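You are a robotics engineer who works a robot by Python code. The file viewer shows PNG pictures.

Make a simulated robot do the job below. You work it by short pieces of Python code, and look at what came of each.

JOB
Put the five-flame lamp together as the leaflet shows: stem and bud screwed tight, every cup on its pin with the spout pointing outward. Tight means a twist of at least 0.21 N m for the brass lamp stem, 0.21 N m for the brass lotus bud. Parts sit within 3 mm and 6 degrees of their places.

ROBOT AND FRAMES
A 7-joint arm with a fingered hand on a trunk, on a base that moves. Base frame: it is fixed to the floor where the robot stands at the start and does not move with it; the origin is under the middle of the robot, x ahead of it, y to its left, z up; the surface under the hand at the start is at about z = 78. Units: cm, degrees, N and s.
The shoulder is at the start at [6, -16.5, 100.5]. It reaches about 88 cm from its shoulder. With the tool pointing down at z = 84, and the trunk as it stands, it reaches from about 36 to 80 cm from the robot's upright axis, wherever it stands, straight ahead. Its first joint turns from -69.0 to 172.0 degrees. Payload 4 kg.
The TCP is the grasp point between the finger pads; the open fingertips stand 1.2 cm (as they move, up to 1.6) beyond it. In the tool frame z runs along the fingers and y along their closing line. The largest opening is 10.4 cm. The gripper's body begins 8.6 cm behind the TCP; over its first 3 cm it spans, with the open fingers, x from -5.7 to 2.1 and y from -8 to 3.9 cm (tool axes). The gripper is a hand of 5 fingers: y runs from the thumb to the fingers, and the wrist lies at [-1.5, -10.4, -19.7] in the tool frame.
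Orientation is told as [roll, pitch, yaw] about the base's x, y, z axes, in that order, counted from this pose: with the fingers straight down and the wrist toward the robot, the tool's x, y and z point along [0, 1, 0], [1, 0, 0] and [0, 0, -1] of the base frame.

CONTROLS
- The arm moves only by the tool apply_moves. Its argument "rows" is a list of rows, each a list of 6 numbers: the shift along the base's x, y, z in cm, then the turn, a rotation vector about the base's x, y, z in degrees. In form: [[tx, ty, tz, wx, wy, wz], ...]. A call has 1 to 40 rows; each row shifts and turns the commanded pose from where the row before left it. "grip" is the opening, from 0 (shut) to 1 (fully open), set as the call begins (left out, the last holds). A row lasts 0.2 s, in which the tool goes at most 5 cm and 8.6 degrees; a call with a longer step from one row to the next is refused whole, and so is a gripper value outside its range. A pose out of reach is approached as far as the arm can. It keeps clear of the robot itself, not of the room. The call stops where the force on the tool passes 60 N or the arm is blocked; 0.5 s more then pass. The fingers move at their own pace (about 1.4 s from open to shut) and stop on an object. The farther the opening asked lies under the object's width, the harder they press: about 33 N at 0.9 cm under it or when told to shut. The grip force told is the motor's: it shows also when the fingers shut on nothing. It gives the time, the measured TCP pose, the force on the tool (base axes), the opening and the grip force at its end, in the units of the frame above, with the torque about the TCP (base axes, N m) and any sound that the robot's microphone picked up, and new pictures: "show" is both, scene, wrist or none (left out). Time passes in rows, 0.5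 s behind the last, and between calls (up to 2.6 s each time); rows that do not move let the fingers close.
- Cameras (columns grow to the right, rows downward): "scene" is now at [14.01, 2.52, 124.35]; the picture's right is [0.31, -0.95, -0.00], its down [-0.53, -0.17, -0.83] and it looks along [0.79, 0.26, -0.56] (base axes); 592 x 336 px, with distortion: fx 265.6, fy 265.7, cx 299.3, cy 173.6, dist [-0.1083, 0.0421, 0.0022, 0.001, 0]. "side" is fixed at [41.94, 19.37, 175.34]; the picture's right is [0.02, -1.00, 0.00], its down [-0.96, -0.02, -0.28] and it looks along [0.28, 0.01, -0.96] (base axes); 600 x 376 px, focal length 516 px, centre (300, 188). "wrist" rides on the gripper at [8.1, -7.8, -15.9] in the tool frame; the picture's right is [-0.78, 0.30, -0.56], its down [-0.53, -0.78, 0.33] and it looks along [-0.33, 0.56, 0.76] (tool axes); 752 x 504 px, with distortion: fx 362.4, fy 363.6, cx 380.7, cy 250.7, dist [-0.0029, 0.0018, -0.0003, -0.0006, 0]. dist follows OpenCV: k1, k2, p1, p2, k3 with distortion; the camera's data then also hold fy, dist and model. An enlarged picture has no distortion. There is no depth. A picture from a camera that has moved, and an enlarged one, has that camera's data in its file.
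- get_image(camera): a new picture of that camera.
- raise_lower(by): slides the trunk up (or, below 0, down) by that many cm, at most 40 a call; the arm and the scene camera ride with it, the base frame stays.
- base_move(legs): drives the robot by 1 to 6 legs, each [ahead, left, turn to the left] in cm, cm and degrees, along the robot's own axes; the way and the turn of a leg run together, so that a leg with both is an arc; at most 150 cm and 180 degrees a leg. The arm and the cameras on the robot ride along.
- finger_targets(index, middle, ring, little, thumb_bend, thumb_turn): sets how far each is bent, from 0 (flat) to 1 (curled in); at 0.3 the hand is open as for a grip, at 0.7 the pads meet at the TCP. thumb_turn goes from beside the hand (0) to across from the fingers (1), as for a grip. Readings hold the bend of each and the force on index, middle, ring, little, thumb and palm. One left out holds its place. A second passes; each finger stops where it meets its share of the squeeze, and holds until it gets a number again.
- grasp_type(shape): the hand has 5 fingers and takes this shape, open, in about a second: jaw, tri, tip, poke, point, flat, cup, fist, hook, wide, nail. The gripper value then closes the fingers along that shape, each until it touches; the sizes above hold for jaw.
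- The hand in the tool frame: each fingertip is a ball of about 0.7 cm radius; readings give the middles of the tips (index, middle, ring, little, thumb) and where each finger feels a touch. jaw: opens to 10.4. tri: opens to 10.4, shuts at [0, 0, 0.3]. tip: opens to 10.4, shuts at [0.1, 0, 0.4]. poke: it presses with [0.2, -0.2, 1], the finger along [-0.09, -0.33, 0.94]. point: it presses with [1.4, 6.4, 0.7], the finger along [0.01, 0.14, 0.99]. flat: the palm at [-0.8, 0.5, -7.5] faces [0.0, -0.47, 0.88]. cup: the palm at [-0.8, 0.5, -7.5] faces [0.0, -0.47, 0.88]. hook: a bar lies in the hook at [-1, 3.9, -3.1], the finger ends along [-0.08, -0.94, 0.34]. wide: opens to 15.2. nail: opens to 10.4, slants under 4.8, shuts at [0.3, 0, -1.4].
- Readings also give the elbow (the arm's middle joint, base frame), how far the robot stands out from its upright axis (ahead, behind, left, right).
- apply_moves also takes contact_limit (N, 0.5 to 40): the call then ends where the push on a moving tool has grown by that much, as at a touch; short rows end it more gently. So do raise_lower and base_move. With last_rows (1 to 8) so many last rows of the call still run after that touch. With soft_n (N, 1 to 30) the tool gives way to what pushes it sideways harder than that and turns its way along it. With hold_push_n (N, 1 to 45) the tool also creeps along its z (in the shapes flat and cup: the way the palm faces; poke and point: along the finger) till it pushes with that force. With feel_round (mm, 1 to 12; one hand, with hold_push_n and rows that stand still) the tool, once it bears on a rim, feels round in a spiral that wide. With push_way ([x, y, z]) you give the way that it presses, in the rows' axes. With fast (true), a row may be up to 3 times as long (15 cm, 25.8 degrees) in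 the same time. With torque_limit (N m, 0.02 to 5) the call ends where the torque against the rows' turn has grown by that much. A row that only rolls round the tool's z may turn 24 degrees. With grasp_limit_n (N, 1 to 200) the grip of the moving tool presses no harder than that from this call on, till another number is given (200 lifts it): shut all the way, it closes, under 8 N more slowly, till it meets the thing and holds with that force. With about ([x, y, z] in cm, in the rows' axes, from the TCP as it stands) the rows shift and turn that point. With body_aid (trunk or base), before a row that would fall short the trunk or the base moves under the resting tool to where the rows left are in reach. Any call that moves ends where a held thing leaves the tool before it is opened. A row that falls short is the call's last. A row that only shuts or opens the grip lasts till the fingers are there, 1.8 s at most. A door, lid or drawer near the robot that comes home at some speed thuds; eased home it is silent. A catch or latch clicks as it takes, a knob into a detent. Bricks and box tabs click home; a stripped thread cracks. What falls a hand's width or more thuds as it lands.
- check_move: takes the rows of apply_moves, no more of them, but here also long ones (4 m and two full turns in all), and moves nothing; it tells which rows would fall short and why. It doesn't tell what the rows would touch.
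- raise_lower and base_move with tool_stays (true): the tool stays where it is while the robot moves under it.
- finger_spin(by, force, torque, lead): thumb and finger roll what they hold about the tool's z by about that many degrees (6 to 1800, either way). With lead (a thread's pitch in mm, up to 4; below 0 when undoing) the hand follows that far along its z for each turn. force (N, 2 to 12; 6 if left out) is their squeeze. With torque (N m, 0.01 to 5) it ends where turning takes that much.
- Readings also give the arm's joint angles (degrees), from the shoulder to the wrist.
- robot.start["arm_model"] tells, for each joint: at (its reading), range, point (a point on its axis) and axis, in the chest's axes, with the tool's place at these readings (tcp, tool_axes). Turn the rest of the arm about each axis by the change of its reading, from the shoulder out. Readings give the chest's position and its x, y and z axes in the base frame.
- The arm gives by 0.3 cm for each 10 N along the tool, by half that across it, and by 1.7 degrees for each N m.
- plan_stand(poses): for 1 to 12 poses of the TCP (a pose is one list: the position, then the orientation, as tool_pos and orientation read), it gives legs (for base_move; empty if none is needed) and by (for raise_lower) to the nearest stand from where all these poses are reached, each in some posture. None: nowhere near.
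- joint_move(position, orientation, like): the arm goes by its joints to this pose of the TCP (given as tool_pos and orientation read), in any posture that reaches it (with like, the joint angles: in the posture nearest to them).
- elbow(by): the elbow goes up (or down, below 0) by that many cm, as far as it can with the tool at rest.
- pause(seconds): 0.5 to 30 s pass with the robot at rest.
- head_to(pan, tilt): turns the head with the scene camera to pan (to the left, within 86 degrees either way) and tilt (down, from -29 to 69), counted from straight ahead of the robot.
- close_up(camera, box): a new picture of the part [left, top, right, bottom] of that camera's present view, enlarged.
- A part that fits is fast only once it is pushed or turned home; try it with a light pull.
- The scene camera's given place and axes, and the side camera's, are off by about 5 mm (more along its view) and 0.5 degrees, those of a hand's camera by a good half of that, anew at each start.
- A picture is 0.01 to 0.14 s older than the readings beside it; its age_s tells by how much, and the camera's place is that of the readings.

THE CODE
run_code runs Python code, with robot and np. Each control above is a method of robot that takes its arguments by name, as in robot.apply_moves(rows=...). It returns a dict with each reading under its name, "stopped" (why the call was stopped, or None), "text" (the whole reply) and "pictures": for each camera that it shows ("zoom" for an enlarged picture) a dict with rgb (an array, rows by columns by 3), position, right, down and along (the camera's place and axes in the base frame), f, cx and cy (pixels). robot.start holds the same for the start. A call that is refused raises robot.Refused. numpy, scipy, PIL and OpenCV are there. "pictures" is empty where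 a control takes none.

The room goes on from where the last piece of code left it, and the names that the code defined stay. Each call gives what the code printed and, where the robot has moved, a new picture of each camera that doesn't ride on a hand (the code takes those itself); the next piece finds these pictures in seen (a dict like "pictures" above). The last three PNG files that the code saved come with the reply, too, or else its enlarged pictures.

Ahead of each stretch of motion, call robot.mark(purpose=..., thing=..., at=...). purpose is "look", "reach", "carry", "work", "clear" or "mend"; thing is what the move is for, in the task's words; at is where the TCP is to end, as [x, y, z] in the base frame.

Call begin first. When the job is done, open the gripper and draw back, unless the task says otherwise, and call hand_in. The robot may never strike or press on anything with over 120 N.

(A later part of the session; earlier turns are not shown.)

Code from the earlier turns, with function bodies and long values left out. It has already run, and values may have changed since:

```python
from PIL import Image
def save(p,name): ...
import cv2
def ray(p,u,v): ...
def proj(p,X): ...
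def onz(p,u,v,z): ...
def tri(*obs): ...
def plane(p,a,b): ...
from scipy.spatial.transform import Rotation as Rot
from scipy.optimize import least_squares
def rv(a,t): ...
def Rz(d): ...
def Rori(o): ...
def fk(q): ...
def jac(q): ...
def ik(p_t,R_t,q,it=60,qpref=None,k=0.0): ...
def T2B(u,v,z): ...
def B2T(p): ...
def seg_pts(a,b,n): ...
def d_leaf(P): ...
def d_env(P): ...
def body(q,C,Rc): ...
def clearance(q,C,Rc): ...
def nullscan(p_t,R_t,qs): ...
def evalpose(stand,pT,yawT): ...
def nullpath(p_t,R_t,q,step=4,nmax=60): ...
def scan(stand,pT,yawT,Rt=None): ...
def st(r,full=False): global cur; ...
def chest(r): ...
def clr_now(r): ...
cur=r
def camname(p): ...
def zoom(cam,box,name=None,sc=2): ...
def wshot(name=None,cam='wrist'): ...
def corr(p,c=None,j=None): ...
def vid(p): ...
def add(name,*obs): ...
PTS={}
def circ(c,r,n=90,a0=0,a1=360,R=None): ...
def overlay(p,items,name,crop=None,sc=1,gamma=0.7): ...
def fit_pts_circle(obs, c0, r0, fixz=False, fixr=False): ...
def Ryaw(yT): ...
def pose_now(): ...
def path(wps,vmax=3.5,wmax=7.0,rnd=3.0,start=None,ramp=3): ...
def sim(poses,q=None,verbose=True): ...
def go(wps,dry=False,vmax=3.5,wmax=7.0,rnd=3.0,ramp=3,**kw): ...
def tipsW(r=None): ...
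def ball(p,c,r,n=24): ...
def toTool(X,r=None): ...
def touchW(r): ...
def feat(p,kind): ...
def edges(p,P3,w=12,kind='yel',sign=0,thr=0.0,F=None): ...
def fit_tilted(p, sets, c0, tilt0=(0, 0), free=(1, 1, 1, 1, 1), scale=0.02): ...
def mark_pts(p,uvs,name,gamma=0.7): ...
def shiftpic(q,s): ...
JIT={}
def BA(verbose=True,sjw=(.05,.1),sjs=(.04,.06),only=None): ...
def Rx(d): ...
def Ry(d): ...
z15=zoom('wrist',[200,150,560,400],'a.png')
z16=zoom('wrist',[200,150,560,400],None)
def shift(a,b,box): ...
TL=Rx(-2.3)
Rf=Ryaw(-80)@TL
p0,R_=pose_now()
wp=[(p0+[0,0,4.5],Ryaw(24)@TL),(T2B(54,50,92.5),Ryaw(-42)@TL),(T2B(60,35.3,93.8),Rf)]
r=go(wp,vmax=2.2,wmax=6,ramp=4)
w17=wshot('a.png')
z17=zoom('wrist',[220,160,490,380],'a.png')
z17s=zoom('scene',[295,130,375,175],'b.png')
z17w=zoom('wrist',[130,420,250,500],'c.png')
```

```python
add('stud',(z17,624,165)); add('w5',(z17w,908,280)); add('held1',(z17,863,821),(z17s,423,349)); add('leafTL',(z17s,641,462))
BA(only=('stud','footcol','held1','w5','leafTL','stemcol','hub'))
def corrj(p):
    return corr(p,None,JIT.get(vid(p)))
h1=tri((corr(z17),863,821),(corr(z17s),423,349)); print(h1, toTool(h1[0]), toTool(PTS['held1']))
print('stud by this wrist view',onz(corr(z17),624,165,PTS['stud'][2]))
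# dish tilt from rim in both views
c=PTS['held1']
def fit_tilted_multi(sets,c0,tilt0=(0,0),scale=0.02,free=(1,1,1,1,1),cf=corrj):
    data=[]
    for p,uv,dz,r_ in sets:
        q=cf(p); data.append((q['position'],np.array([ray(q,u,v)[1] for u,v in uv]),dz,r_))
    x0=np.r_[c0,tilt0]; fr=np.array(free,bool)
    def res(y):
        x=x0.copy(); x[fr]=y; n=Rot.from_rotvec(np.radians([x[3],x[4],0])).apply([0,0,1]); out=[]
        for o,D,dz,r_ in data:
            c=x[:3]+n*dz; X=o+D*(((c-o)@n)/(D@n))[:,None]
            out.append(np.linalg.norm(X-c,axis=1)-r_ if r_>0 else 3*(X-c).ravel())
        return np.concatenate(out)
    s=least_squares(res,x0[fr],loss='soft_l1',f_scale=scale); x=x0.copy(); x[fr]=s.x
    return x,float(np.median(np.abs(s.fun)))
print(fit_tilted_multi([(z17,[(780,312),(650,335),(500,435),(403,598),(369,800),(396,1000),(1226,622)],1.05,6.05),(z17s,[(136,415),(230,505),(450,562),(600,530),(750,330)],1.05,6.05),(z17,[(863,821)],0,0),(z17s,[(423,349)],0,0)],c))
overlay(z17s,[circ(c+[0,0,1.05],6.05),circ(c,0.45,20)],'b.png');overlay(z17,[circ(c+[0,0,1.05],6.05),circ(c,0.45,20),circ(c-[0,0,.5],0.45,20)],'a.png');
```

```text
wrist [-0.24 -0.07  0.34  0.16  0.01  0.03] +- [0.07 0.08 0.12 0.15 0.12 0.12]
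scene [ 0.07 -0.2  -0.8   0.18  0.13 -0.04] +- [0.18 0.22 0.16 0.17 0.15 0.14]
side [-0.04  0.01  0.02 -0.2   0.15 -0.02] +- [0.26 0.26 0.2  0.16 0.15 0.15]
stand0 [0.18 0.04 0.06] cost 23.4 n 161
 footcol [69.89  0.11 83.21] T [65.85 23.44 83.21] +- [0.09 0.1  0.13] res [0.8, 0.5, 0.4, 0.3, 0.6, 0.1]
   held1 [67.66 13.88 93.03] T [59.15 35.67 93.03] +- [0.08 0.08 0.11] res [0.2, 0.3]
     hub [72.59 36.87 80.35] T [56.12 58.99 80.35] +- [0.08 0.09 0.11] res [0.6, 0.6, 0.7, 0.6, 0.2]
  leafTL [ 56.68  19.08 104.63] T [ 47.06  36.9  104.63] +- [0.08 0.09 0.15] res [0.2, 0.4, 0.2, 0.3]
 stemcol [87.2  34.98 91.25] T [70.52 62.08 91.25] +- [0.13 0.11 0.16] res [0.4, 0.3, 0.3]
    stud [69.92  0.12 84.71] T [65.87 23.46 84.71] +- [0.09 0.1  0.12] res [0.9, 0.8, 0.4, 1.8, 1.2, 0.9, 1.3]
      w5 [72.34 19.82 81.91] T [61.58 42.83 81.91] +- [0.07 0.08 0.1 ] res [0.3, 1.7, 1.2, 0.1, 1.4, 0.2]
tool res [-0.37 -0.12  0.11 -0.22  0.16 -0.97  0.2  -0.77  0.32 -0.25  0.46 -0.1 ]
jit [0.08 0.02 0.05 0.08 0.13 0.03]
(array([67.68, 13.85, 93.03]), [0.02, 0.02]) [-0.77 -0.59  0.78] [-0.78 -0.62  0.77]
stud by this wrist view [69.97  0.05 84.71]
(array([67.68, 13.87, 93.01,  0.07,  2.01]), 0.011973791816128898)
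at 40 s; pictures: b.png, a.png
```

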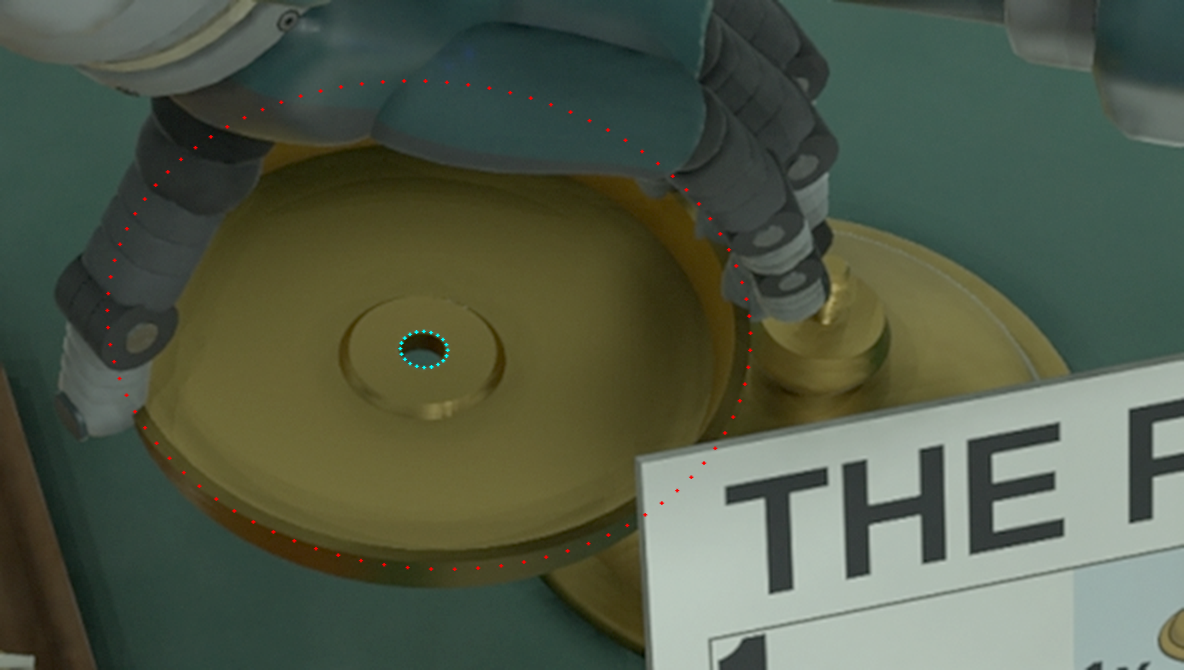

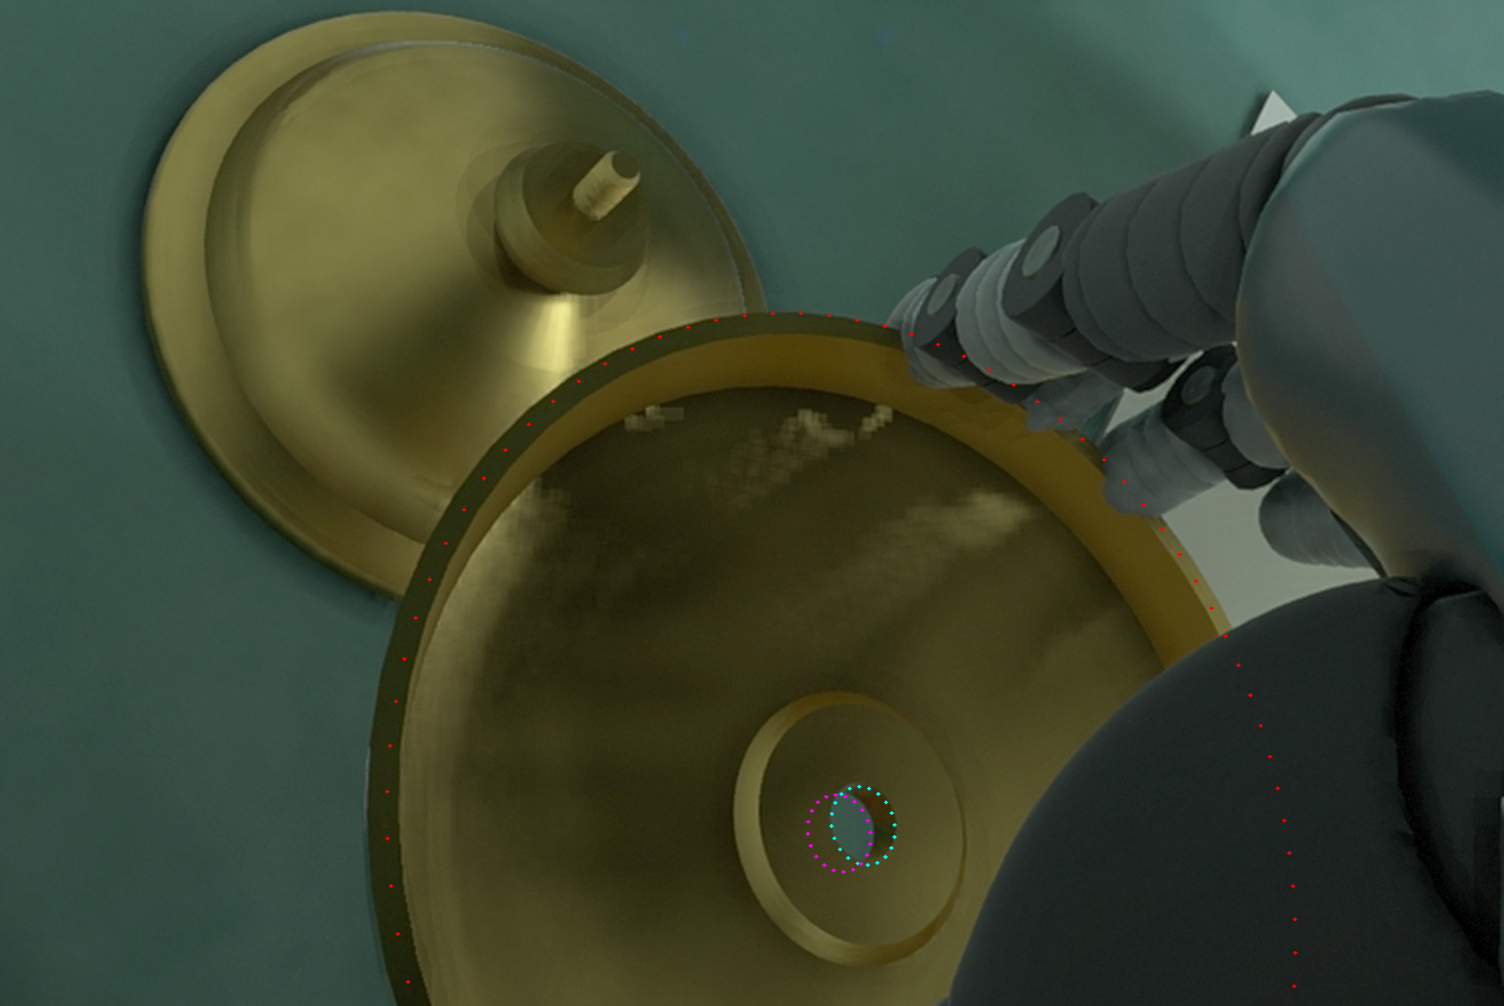

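```python
dish_t=toTool(PTS['held1'])
p0,Rn=pose_now(); Rf2=rv([0,1.,0],np.radians(-1.7))@Rn
studp=PTS['stud'].copy()
def tcp_for(X,pt,R): return np.array(X)-R@pt
above=tcp_for(np.r_[studp[:2],85.6],dish_t,Rf2); final=tcp_for(np.r_[studp[:2],83.7],dish_t,Rf2); print(above,final)
wp=[(above+[0,0,4.5],Rf2),(above,Rf2)]
go(wp+[(final,Rf2)],dry=True,vmax=2.2,rnd=2)
rows,poses=path(wp+[(final,Rf2)],2.2,7,2); q=sim(poses,verbose=False); C,Rc=chest(cur); P,rad=body(q,C,Rc); print(np.round(d_leaf(P),1))
```

```text
[70.57 -0.59 86.42] [70.57 -0.59 84.52]
12 rows; every row is in reach
sim ok True clr [6.2 6.2 6.1 6.  5.9 5.9 5.7 5.1 4.  2.5 1.6 1.1] q [ 67.  32. -92.  55.  43. -80. 117.] elbow [ 35.28  23.11 116.52]
[46.4 40.5 34.6 28.8 23.  17.3 17.3 14.2 11.3  8.6  6.7  6.1  7.2  9.5 12.3 15.3 14.1 15.3 16.7 15.3 16.  17.1 18.5 20.1 20.3 23.1 25.6]
at 40 s; pictures: scene, side
```

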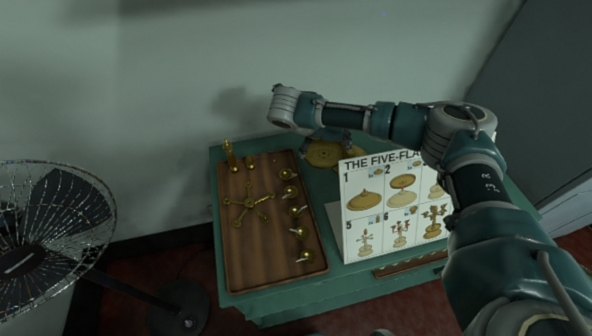

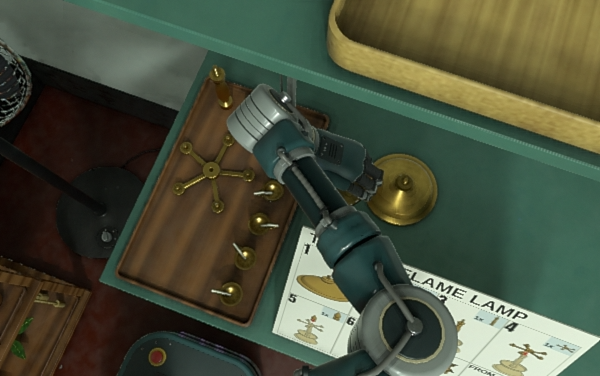

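```python
r=go(wp,vmax=2.0,rnd=2)
print(toTool(studp),dish_t, 'hole now',np.array(r['tool_pos'])+Rori(r['orientation'])@dish_t)
z18=zoom('wrist',[320,295,440,385],'a.png')
z18s=zoom('scene',[305,125,395,180],'b.png')
```

```text
t 43.2 stop None pos [70.63, -0.6, 86.34] T [66.78 23.01 86.34] ori [1.4, -2.2, -99.5] F [0.1, -0.1, -2.3] M [-0.01, 0.03, 0.01] gap 10.99 gf 7.2
   q [68.4, 33.8, -91.3, 58.4, 43.1, -82.9, 116.5] elbowT [ 34.69  22.13 117.73] ff [5.9, 3.1, 1.4, 0.1, 9.7, 0.1] clr 2.6
   extra {'touch': [[0.62, 5.27, 0.16], [-0.99, 5.65, 0.22], [-2.56, 5.12, -0.02], None, [-0.05, -6.47, -0.36]], "joints allow a turn about the tool's z of": [30.0, -80.0]}
[-0.86 -0.66  1.58] [-0.78 -0.62  0.77] hole now [69.97  0.1  85.52]
at 43 s; pictures: scene, side, a.png, b.png
```

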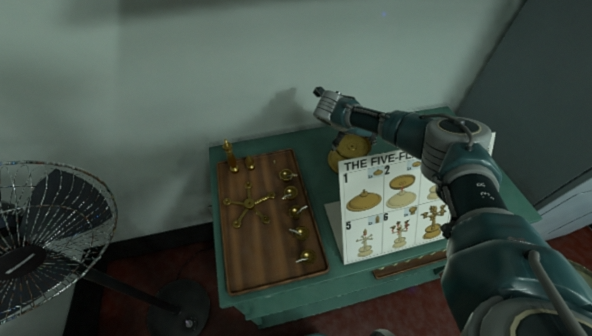

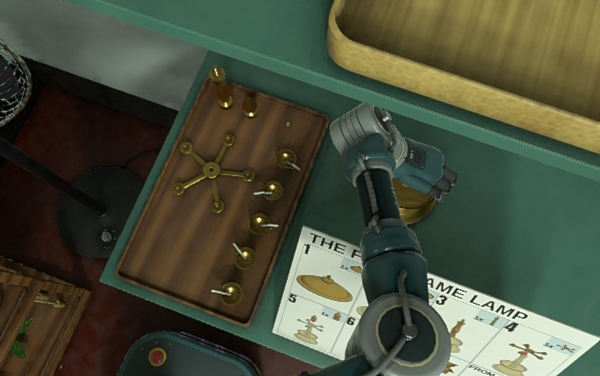

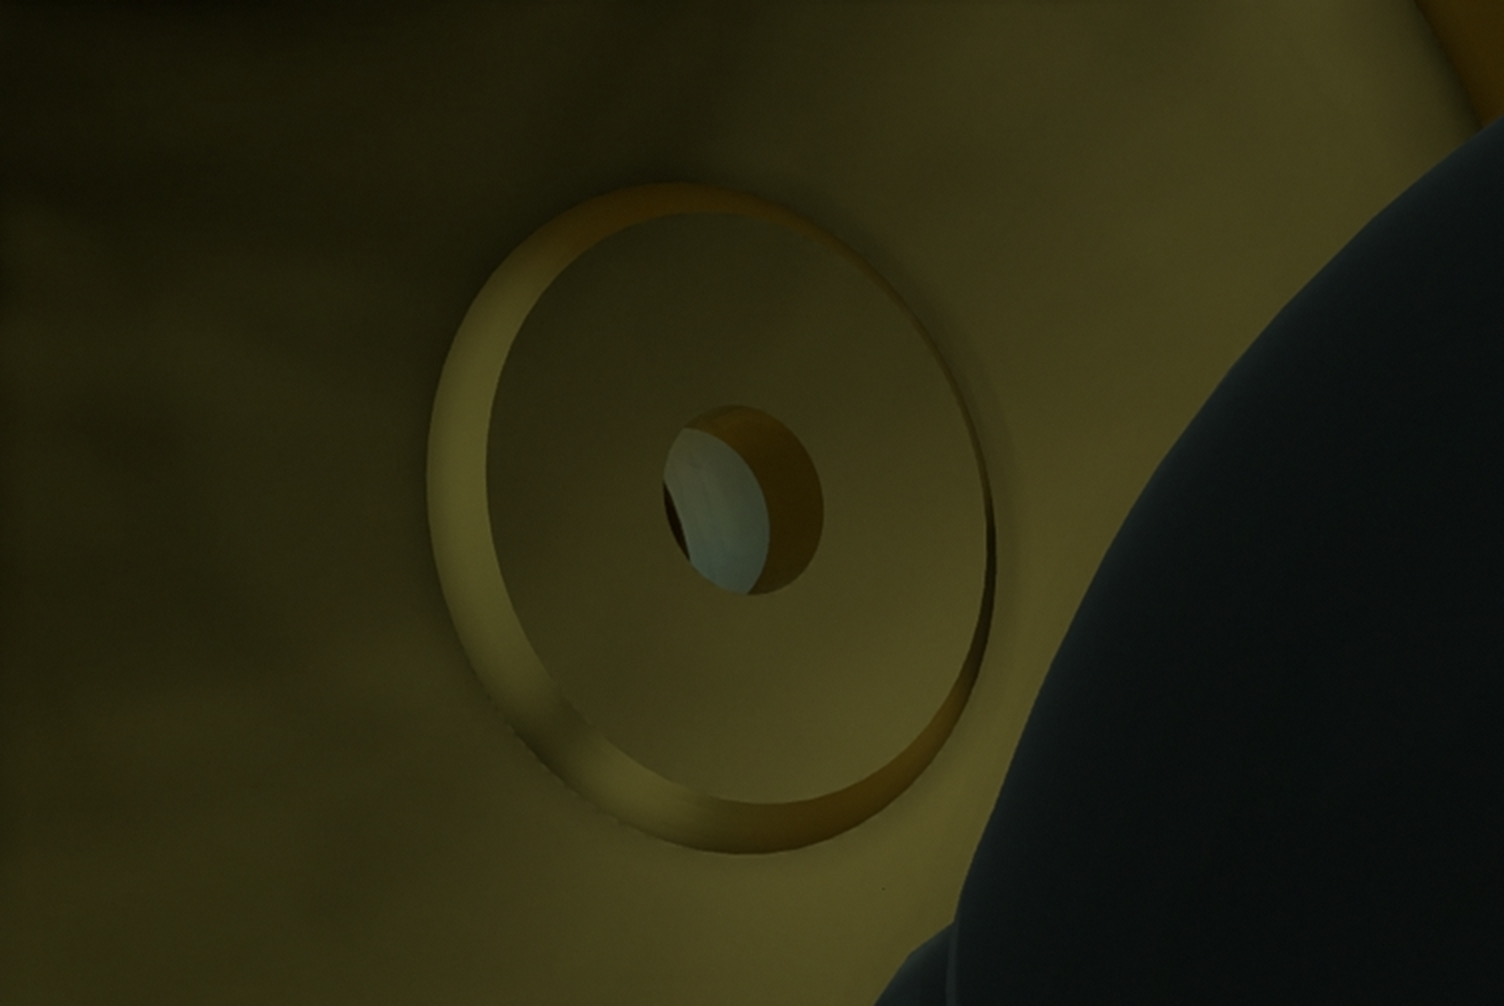

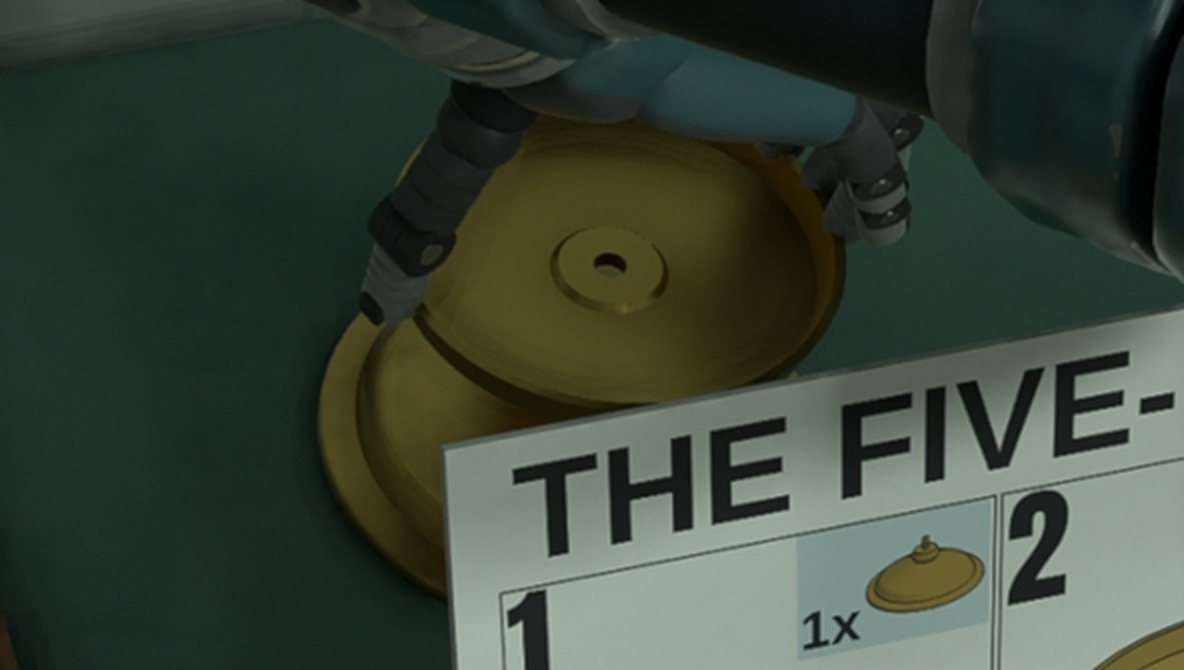

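```python
h2,e=tri((corr(z18),743,500),(corr(z18s),610,264)); print(h2,e,studp, toTool(h2))
print('leafTL',proj(corr(z18s),PTS['leafTL']))
im=overlay(z18,[circ(h2,0.45,40),circ(h2-[0,0,.5],0.45,40),circ(studp,0.3,40),circ(studp-[0,0,.1],0.4,40)],None,crop=(520,360,900,660),gamma=0.5); Image.fromarray(im).resize((1140,900),Image.BICUBIC).save('a.png')
zz=zoom('scene',[340,140,364,154],'b.png')
```

```text
[69.92  0.02 85.6 ] [0.0, 0.0] [69.92  0.12 84.71] [-0.82 -0.52  0.7 ]
leafTL [443.89 450.15]
at 43 s; pictures: a.png, b.png
```

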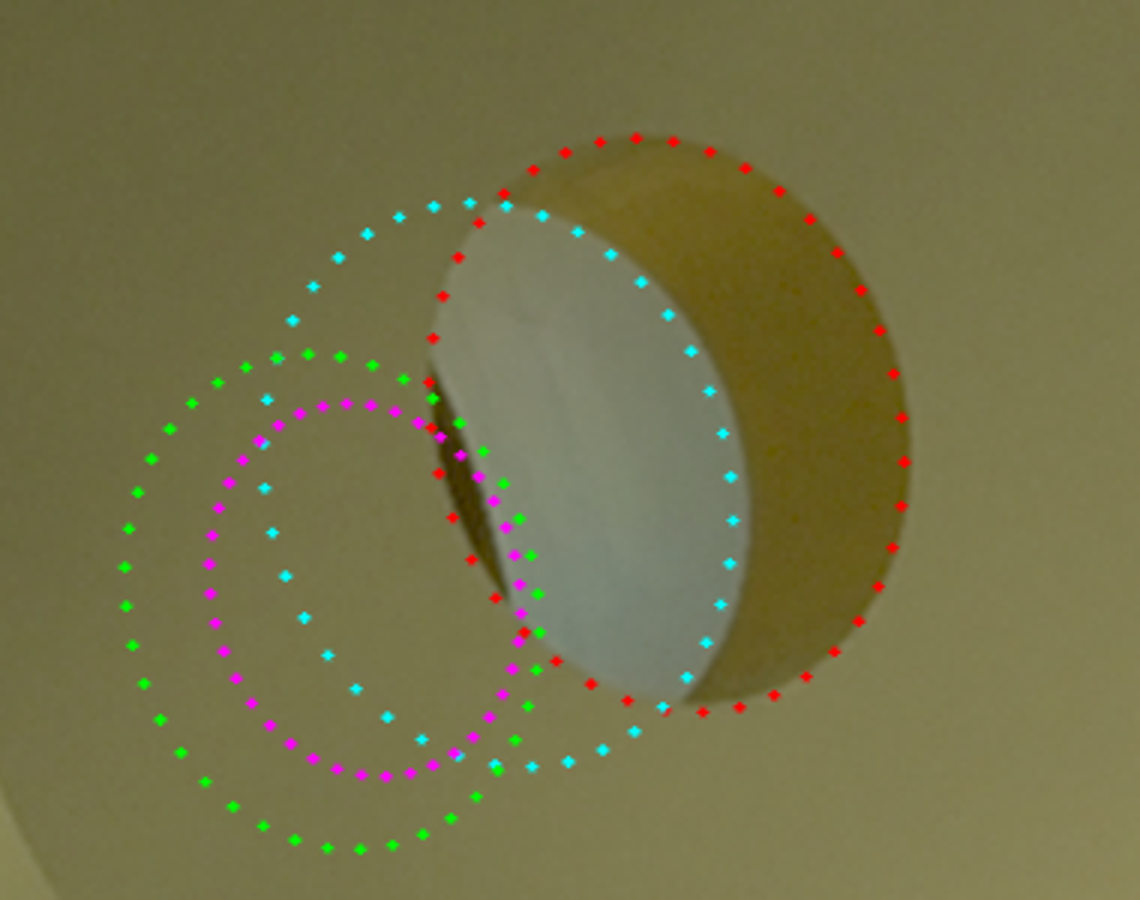

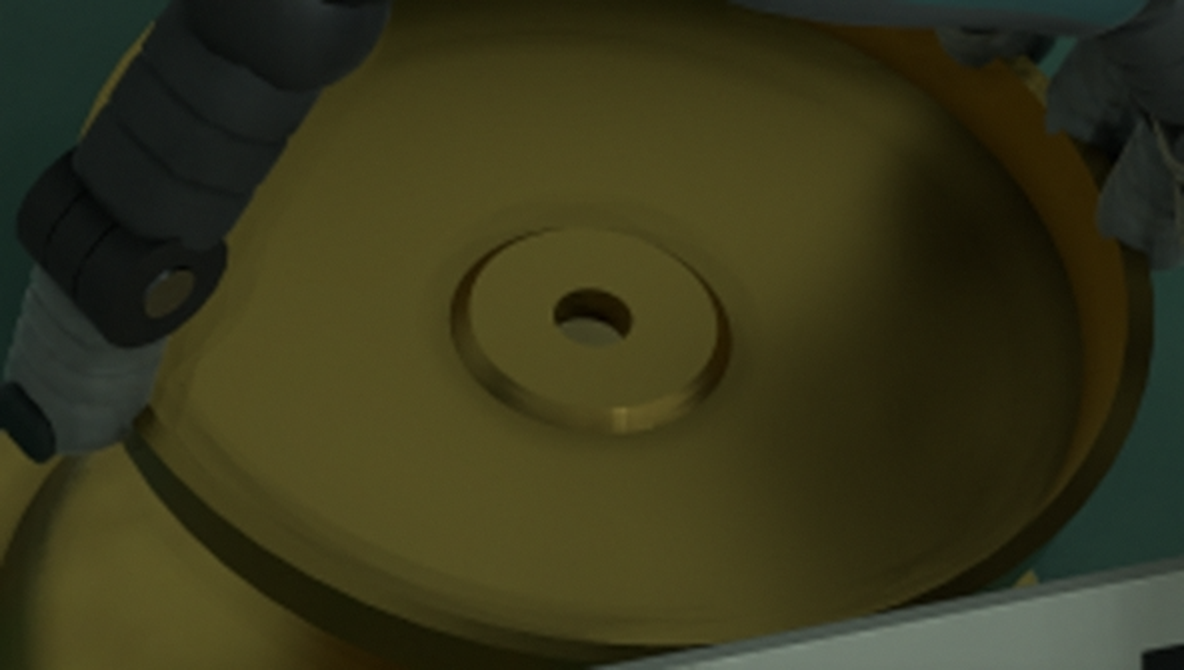

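```python
rows=[[0,0.09,-0.1,0,0,0]]+[[0,0,-0.25,0,0,0]]*8
r=st(robot.apply_moves(rows=rows,contact_limit=2.5))
z19=zoom('wrist',[320,295,440,385],'a.png')
```

```text
t 44.7 stop stopped in row 5: the force on the tool changed by as much as was asked; the commanded pose now lies on the row's line, as far along as the tool got pos [70.64, -0.49, 85.88] T [66.75 23.12 85.88] ori [1.4, -2.2, -99.5] F [0.7, -1.2, -1.3] M [-0.06, -0.03, 0.03] gap 11.04 gf 7.5
   q [67.9, 33.5, -91.2, 58.3, 42.8, -82.8, 116.9] elbowT [ 34.79  22.56 117.03] ff [5.4, 3.0, 2.0, 0.1, 8.7, 0.0] clr 2.2
   extra {'touch': [[0.62, 5.26, 0.08], [-1.05, 5.57, 0.09], [-2.68, 5.16, 0.05], None, [-0.09, -6.27, -0.36]], "joints allow a turn about the tool's z of": [30.0, -80.0], 'stopped in row 5': "the force on the tool changed by as much as was asked; the commanded pose now lies on the row's line, as far along as the tool got"}
at 45 s; pictures: scene, side, a.png
```

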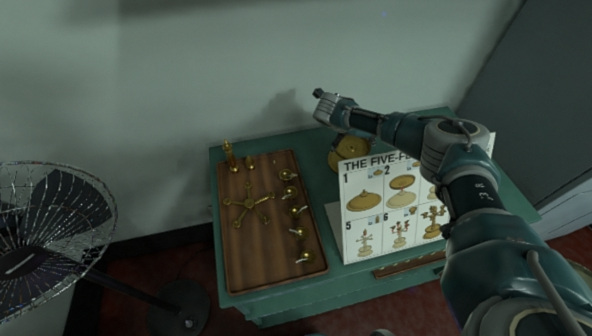

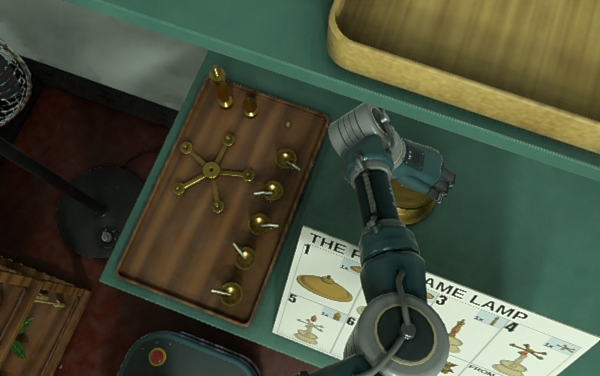

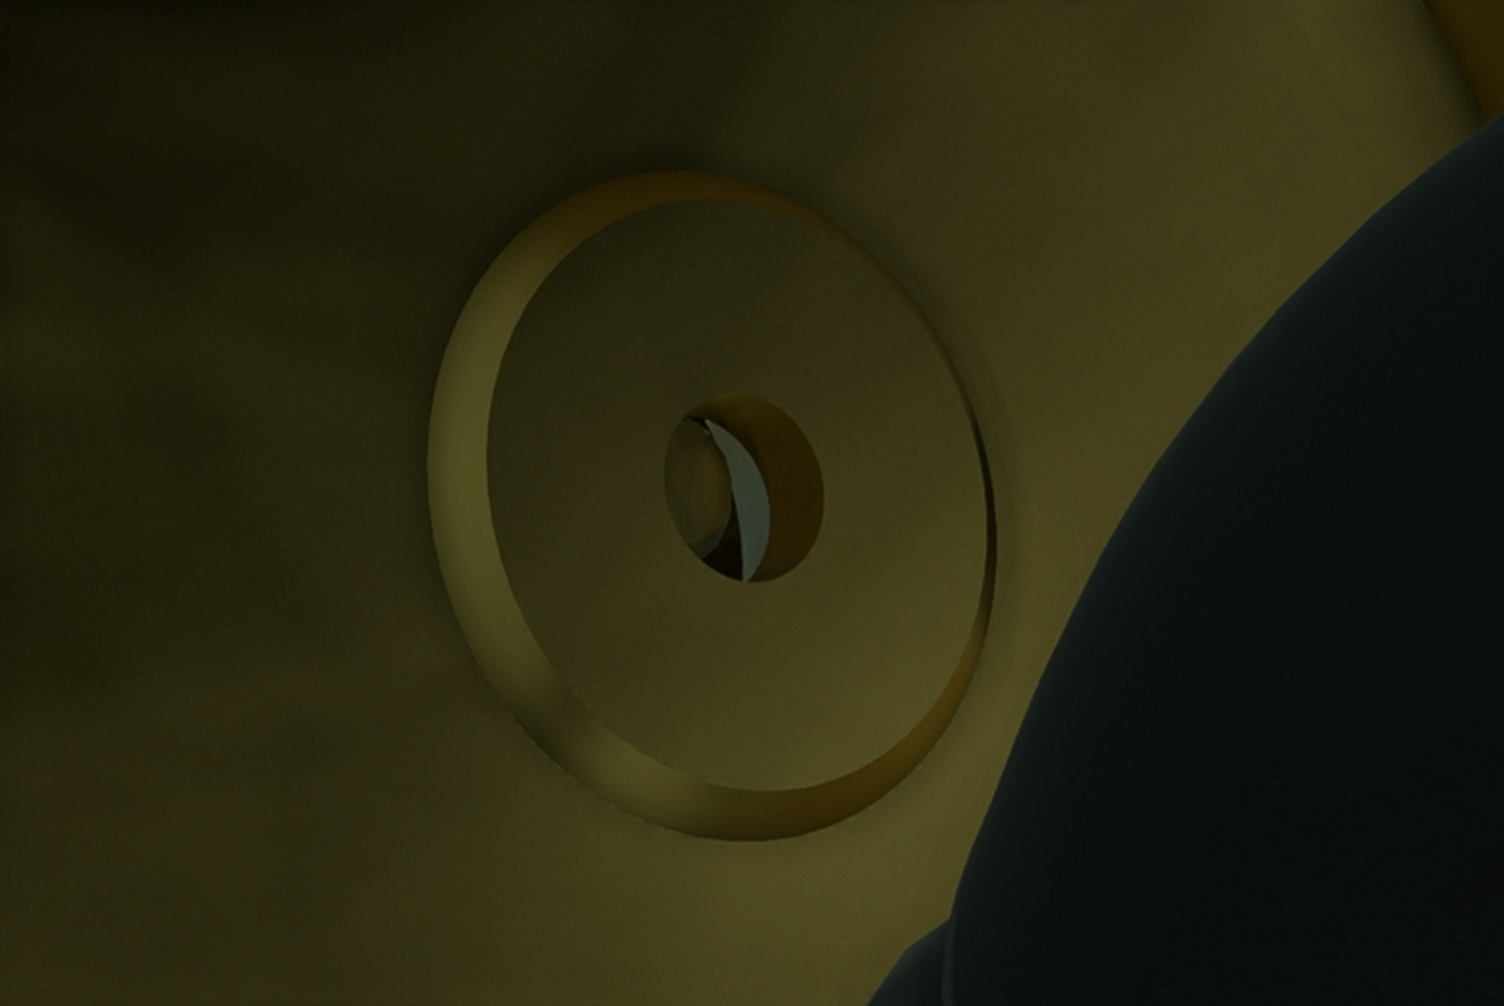

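```python
q=corr(z19); zt=84.71
hb=onz(q,744,488,zt+0.42); stp=onz(q,678,483,zt); print(hb,stp,stp-hb)
d=(stp-hb)*0.9
rows=[[float(d[0]),float(d[1]),0,0,0,0],[0,0,-0.1,0,0,0]]+[[0,0,-0.25,0,0,0]]*7
r=st(robot.apply_moves(rows=rows,contact_limit=3))
z20=zoom('wrist',[320,295,440,385],'a.png')
```

```text
[69.78  0.12 85.13] [69.91  0.05 84.71] [ 0.13 -0.07 -0.42]
t 47.2 stop stopped in row 9: the force on the tool changed by as much as was asked; the commanded pose now lies on the row's line, as far along as the tool got pos [70.8, -0.58, 84.49] T [66.93 23.09 84.49] ori [1.3, -2.0, -99.4] F [1.0, 0.0, -1.1] M [-0.02, 0.01, 0.02] gap 11.05 gf 6.6
   q [66.5, 31.8, -90.8, 54.7, 42.2, -80.6, 116.4] elbowT [ 35.17  23.55 116.69] ff [5.5, 3.5, 2.2, 0.1, 9.4, 0.0] clr 1.2
   extra {'touch': [[0.62, 5.29, 0.09], [-0.99, 5.59, 0.11], [-2.68, 5.26, -0.09], None, [-0.08, -6.26, -0.28]], "joints allow a turn about the tool's z of": [30.0, -80.0], 'stopped in row 9': "the force on the tool changed by as much as was asked; the commanded pose now lies on the row's line, as far along as the tool got"}
at 47 s; pictures: scene, side, a.png
```

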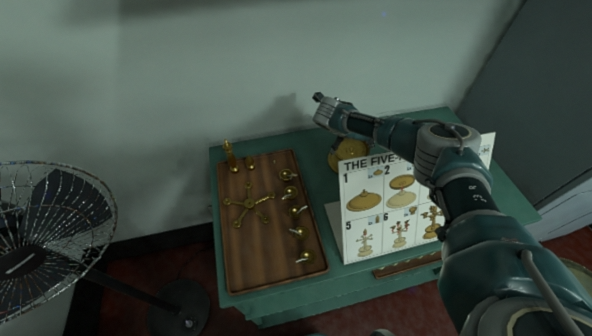

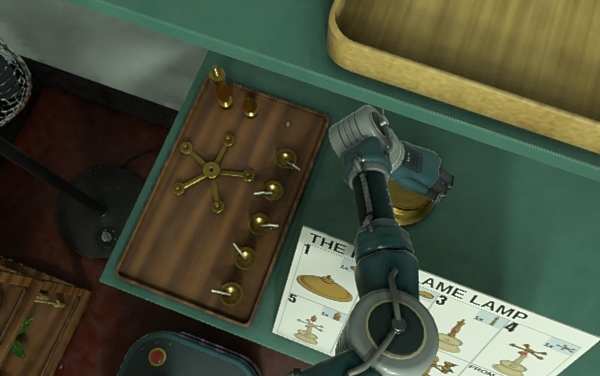

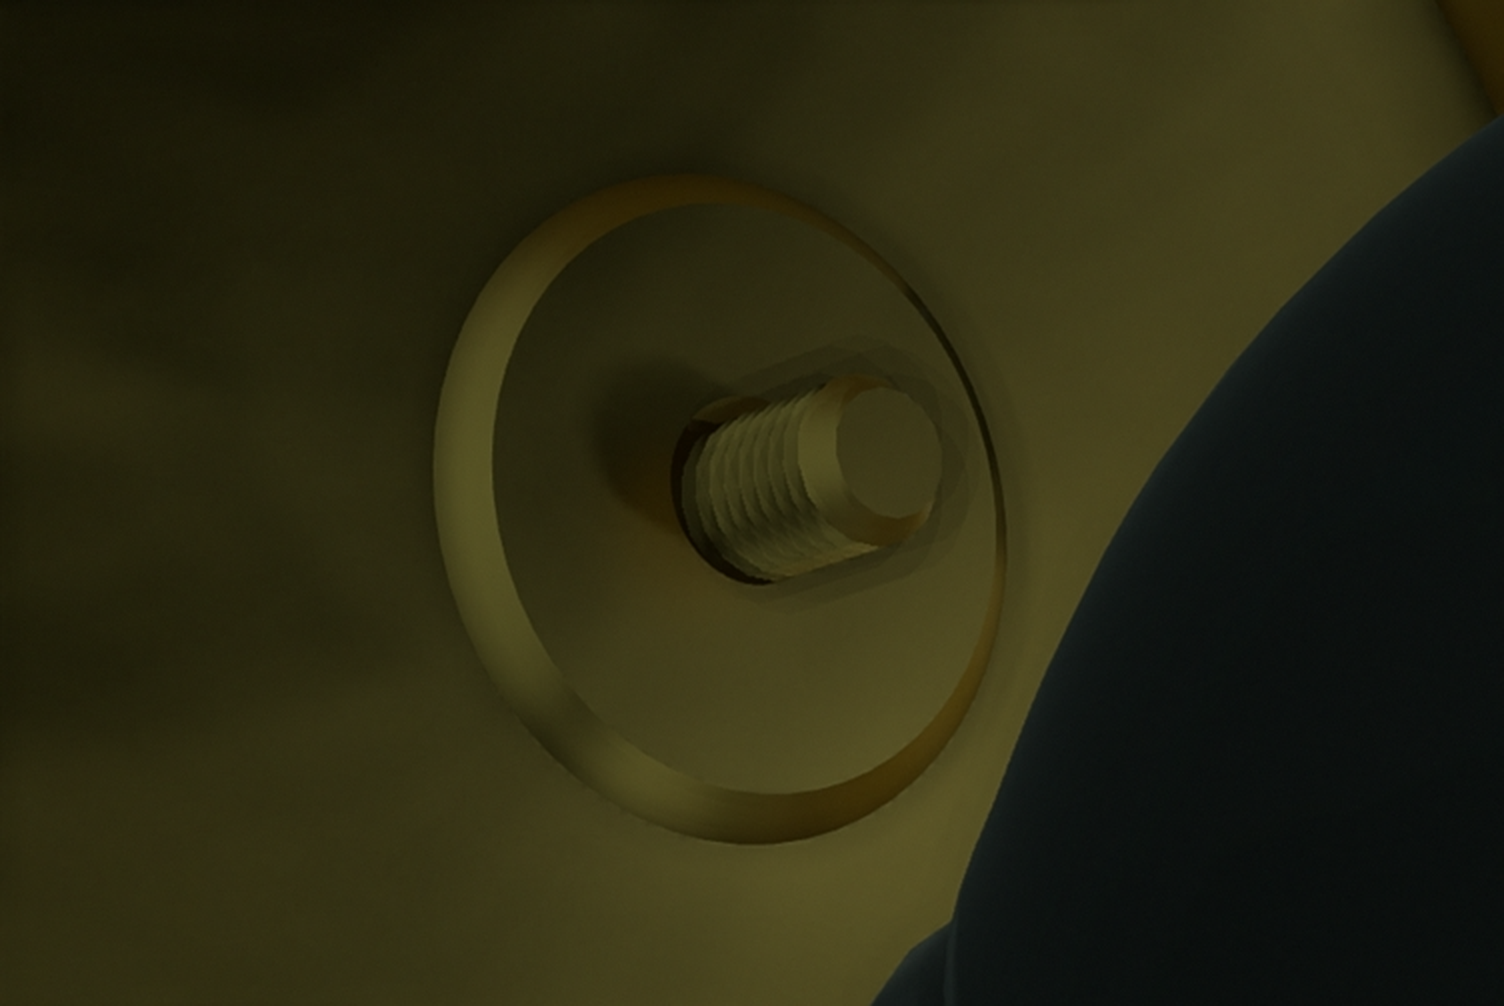

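```python
robot.mark(purpose='clear',thing='drip dish',at=[70.5,0,92])
r=st(robot.apply_moves(rows=[[0]*6],grip=0.88)); print(r['fingertips'])
stemc=PTS['stemcol'].copy(); print(stemc)
p0,Rn=pose_now(); Rs=Ryaw(35)
wp=[(p0+[0,0,9],Rn),(T2B(67,42,100),Ryaw(-25)),(np.r_[stemc[:2],99],Rs)]
go(wp,dry=True)
seq=wp+[(np.r_[stemc[:2],91.6],Rs),(np.r_[stemc[:2],99],Rs),(np.r_[studp[:2],101],Rs),(np.r_[studp[:2],96.7],Rs)]
for extra in ([],[(np.r_[studp[:2],96.5],Ryaw(-20))],[(np.r_[studp[:2],96.5],Ryaw(-20)),(np.r_[studp[:2],96.5],Ryaw(-90))]):
    rows,poses=path(seq+extra,4.5,8,2); sim(poses)
z21=zoom('wrist',[230,200,530,450],'a.png')
```

```text
t 48.8 stop None pos [70.78, -0.45, 84.37] T [66.87 23.2  84.37] ori [1.3, -2.0, -99.4] F [-0.2, 0.4, 0.6] M [-0.01, 0.0, 0.0] gap 13.45 gf 0.1
   q [66.4, 31.9, -90.9, 54.9, 42.2, -80.7, 116.4] elbowT [ 35.17  23.55 116.69] ff [0.0, 0.0, 0.1, 0.0, 0.0, 0.0] clr 1.1
   extra {'mean force': [0.11, -0.09, -0.24], "joints allow a turn about the tool's z of": [30.0, -80.0]}
[[0.73, 7.29, -0.76], [-1.04, 7.4, -0.55], [-2.7, 7.37, -0.88], [-4.27, 6.97, -2.82], [0.01, -7.5, -0.7]]
[87.2  34.98 91.25]
21 rows; every row is in reach
sim ok True clr [ 1.8  3.4  5.8  7.4  8.1  8.6  9.1  9.7 10.4 11.1 11.7 12.  12.  12.1 11.7 11.1 10.6 10.   9.4  9.   8.8] q [ 80.  16. -90.  65.  71. -48.  19.] elbow [ 40.61  32.09 122.77]
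sim ok True clr [ 2.   4.   6.9  7.9  8.5  9.1  9.7 10.4 11.2 11.9 12.  12.  11.9 11.3 10.6 10.   9.3  8.8  8.8  8.8  8.9  9.3  9.8 10.3 10.8 11.4 11.9 12.1 12.  11.5  9.6
  8.4] q [ 72.  57. -82.  69. 103. -47. -33.] elbow [ 26.98  11.93 122.45]
sim ok True clr [ 2.   4.   6.9  7.9  8.5  9.1  9.7 10.5 11.2 11.9 12.  12.  11.9 11.3 10.6  9.9  9.3  8.8  8.8  8.8  8.9  9.3  9.8 10.3 10.9 11.4 11.9 12.1 12.  11.5  8.8
  8.7  9.   8.9  8.8  8.4  8.2  8.1  8.1] q [ 77.  57. -91.  86.  50. -56.  64.] elbow [ 27.48  12.03 123.73]
sim ok True clr [ 2.   4.1  7.   7.9  8.5  9.1  9.8 10.6 11.3 12.  12.  12.1 11.7 11.1 10.4  9.7  9.1  8.8  8.4  8.8  9.   9.5 10.1 10.6 11.1 11.7 12.2 12.1 12.   9.7  8.6
  9.   8.9  8.9  8.5  8.2  8.1  8.2  8.5  8.9  9.2  9.4  9.5  9.8  9.7  8.9  8.5] q [ 76.  37. -86.  64.  49. -99. 118.] elbow [ 35.57  20.87 121.67]
at 49 s; pictures: scene, side, a.png
```

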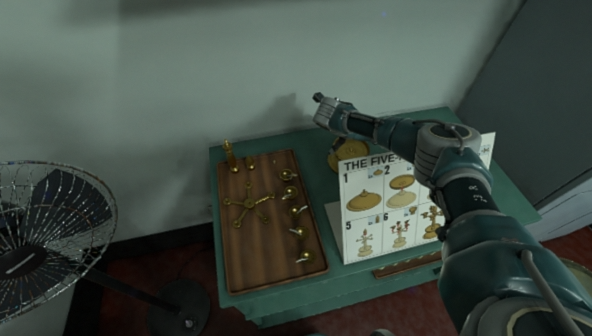

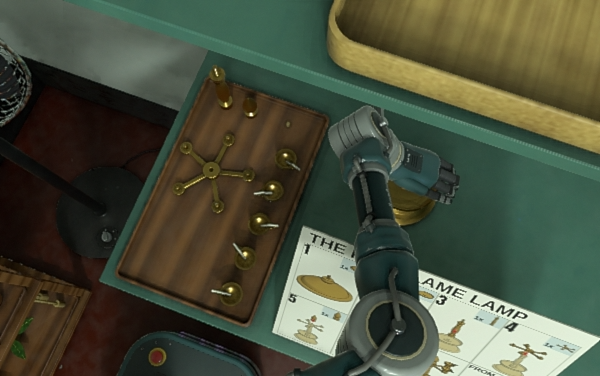

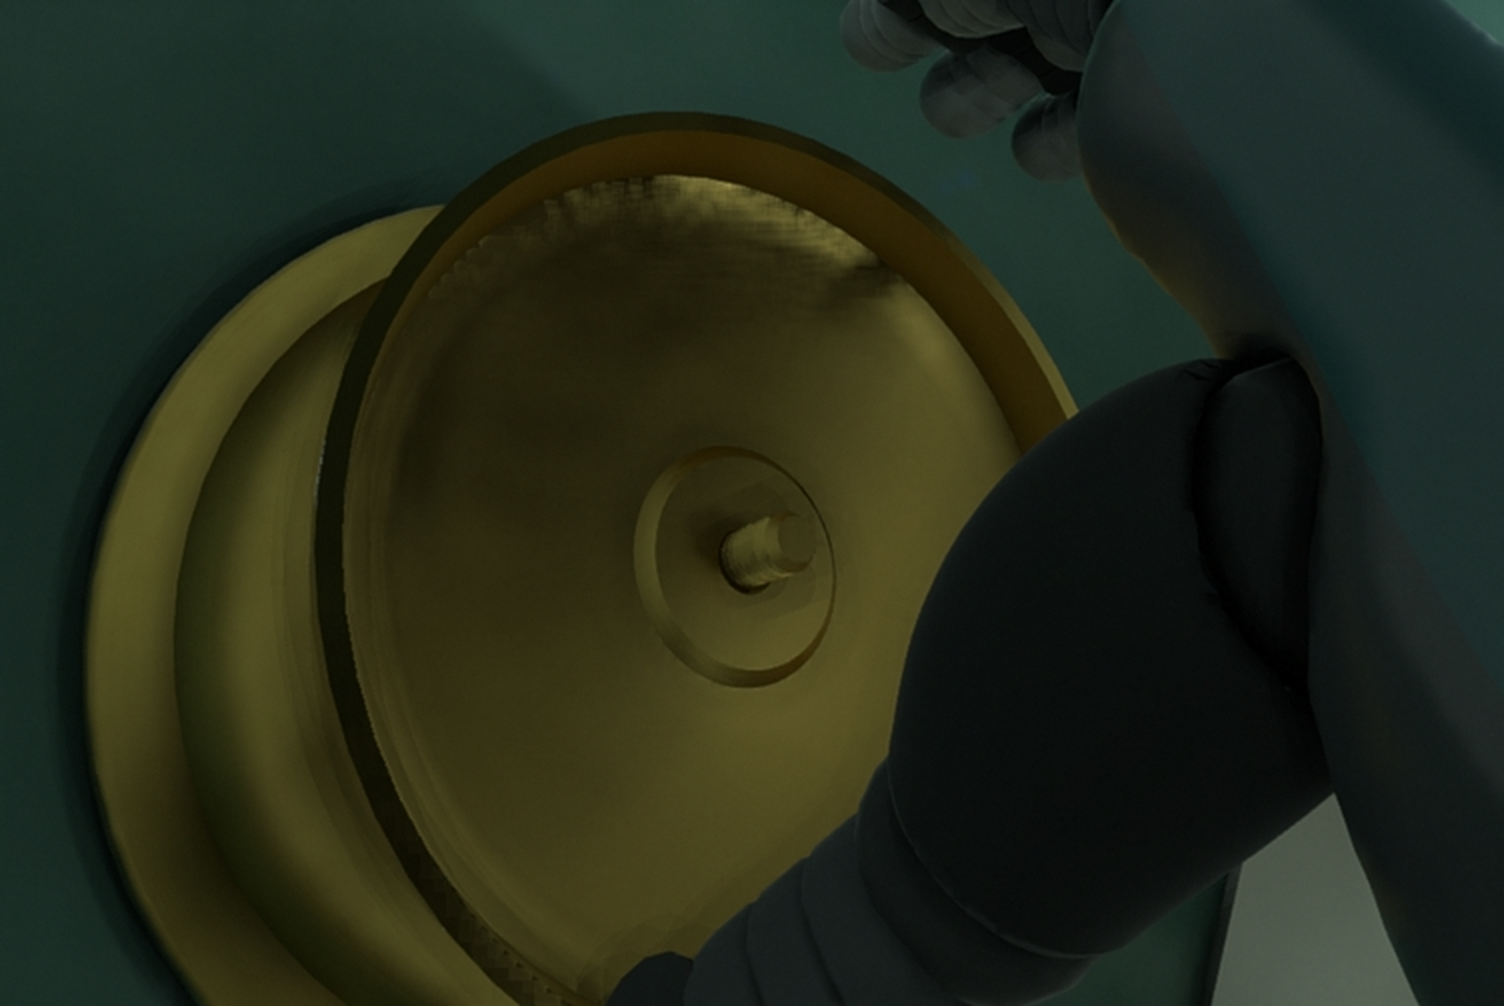

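```python
add('stud',(z21,796,539))
robot.mark(purpose='reach',thing='brass lamp stem',at=[float(stemc[0]),float(stemc[1]),91.6])
r=go(wp,vmax=3.8,wmax=7.5)
r=st(robot.grasp_type(shape='tip')); print(r['fingertips'],r['bend'])
w22=wshot('a.png')
z22=zoom('wrist',[200,230,440,450],'b.png')
print(proj(corr(z22),PTS['stemtip']),proj(corr(z22),PTS['stemcol']),proj(corr(z22),PTS['budtip']))
```

```text
t 54.1 stop None pos [87.1, 34.84, 99.08] T [70.47 61.92 99.08] ori [0.1, 0.1, 15.4] F [-0.1, 0.4, 1.0] M [-0.01, 0.01, -0.01] gap 13.26 gf 0.0
   q [79.6, 16.6, -88.8, 65.9, 69.6, -48.7, 19.9] elbowT [ 40.29  31.89 122.36] ff [0.0, 0.0, 0.0, 0.0, 0.0, 0.1] clr 9.1
   extra {"joints allow a turn about the tool's z of": [100.0, -50.0]}
t 55.0 stop None pos [87.11, 34.88, 99.06] T [70.47 61.96 99.06] ori [0.1, 0.1, 15.4] F [-0.5, 0.0, 0.0] M [0.01, 0.02, -0.02] gap 9.2 gf 0.0
   q [79.5, 16.6, -88.8, 65.9, 69.5, -48.7, 19.9] elbowT [ 40.29  31.89 122.36] ff [0.1, 0.0, 0.0, 0.0, 0.0, 0.1] clr 9.1
[[0.01, 5.88, 0.2], [-0.9, -0.42, -4.48], [-2.64, -0.7, -5.28], [-3.6, -0.84, -5.55], [0.09, -6.01, 0.15]] [0.31, 0.91, 0.93, 0.92, 0.34, 0.97]
[823.44 465.67] [743.25 496.42] [739.72 824.47]
at 56 s; pictures: scene, side, a.png, b.png
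```

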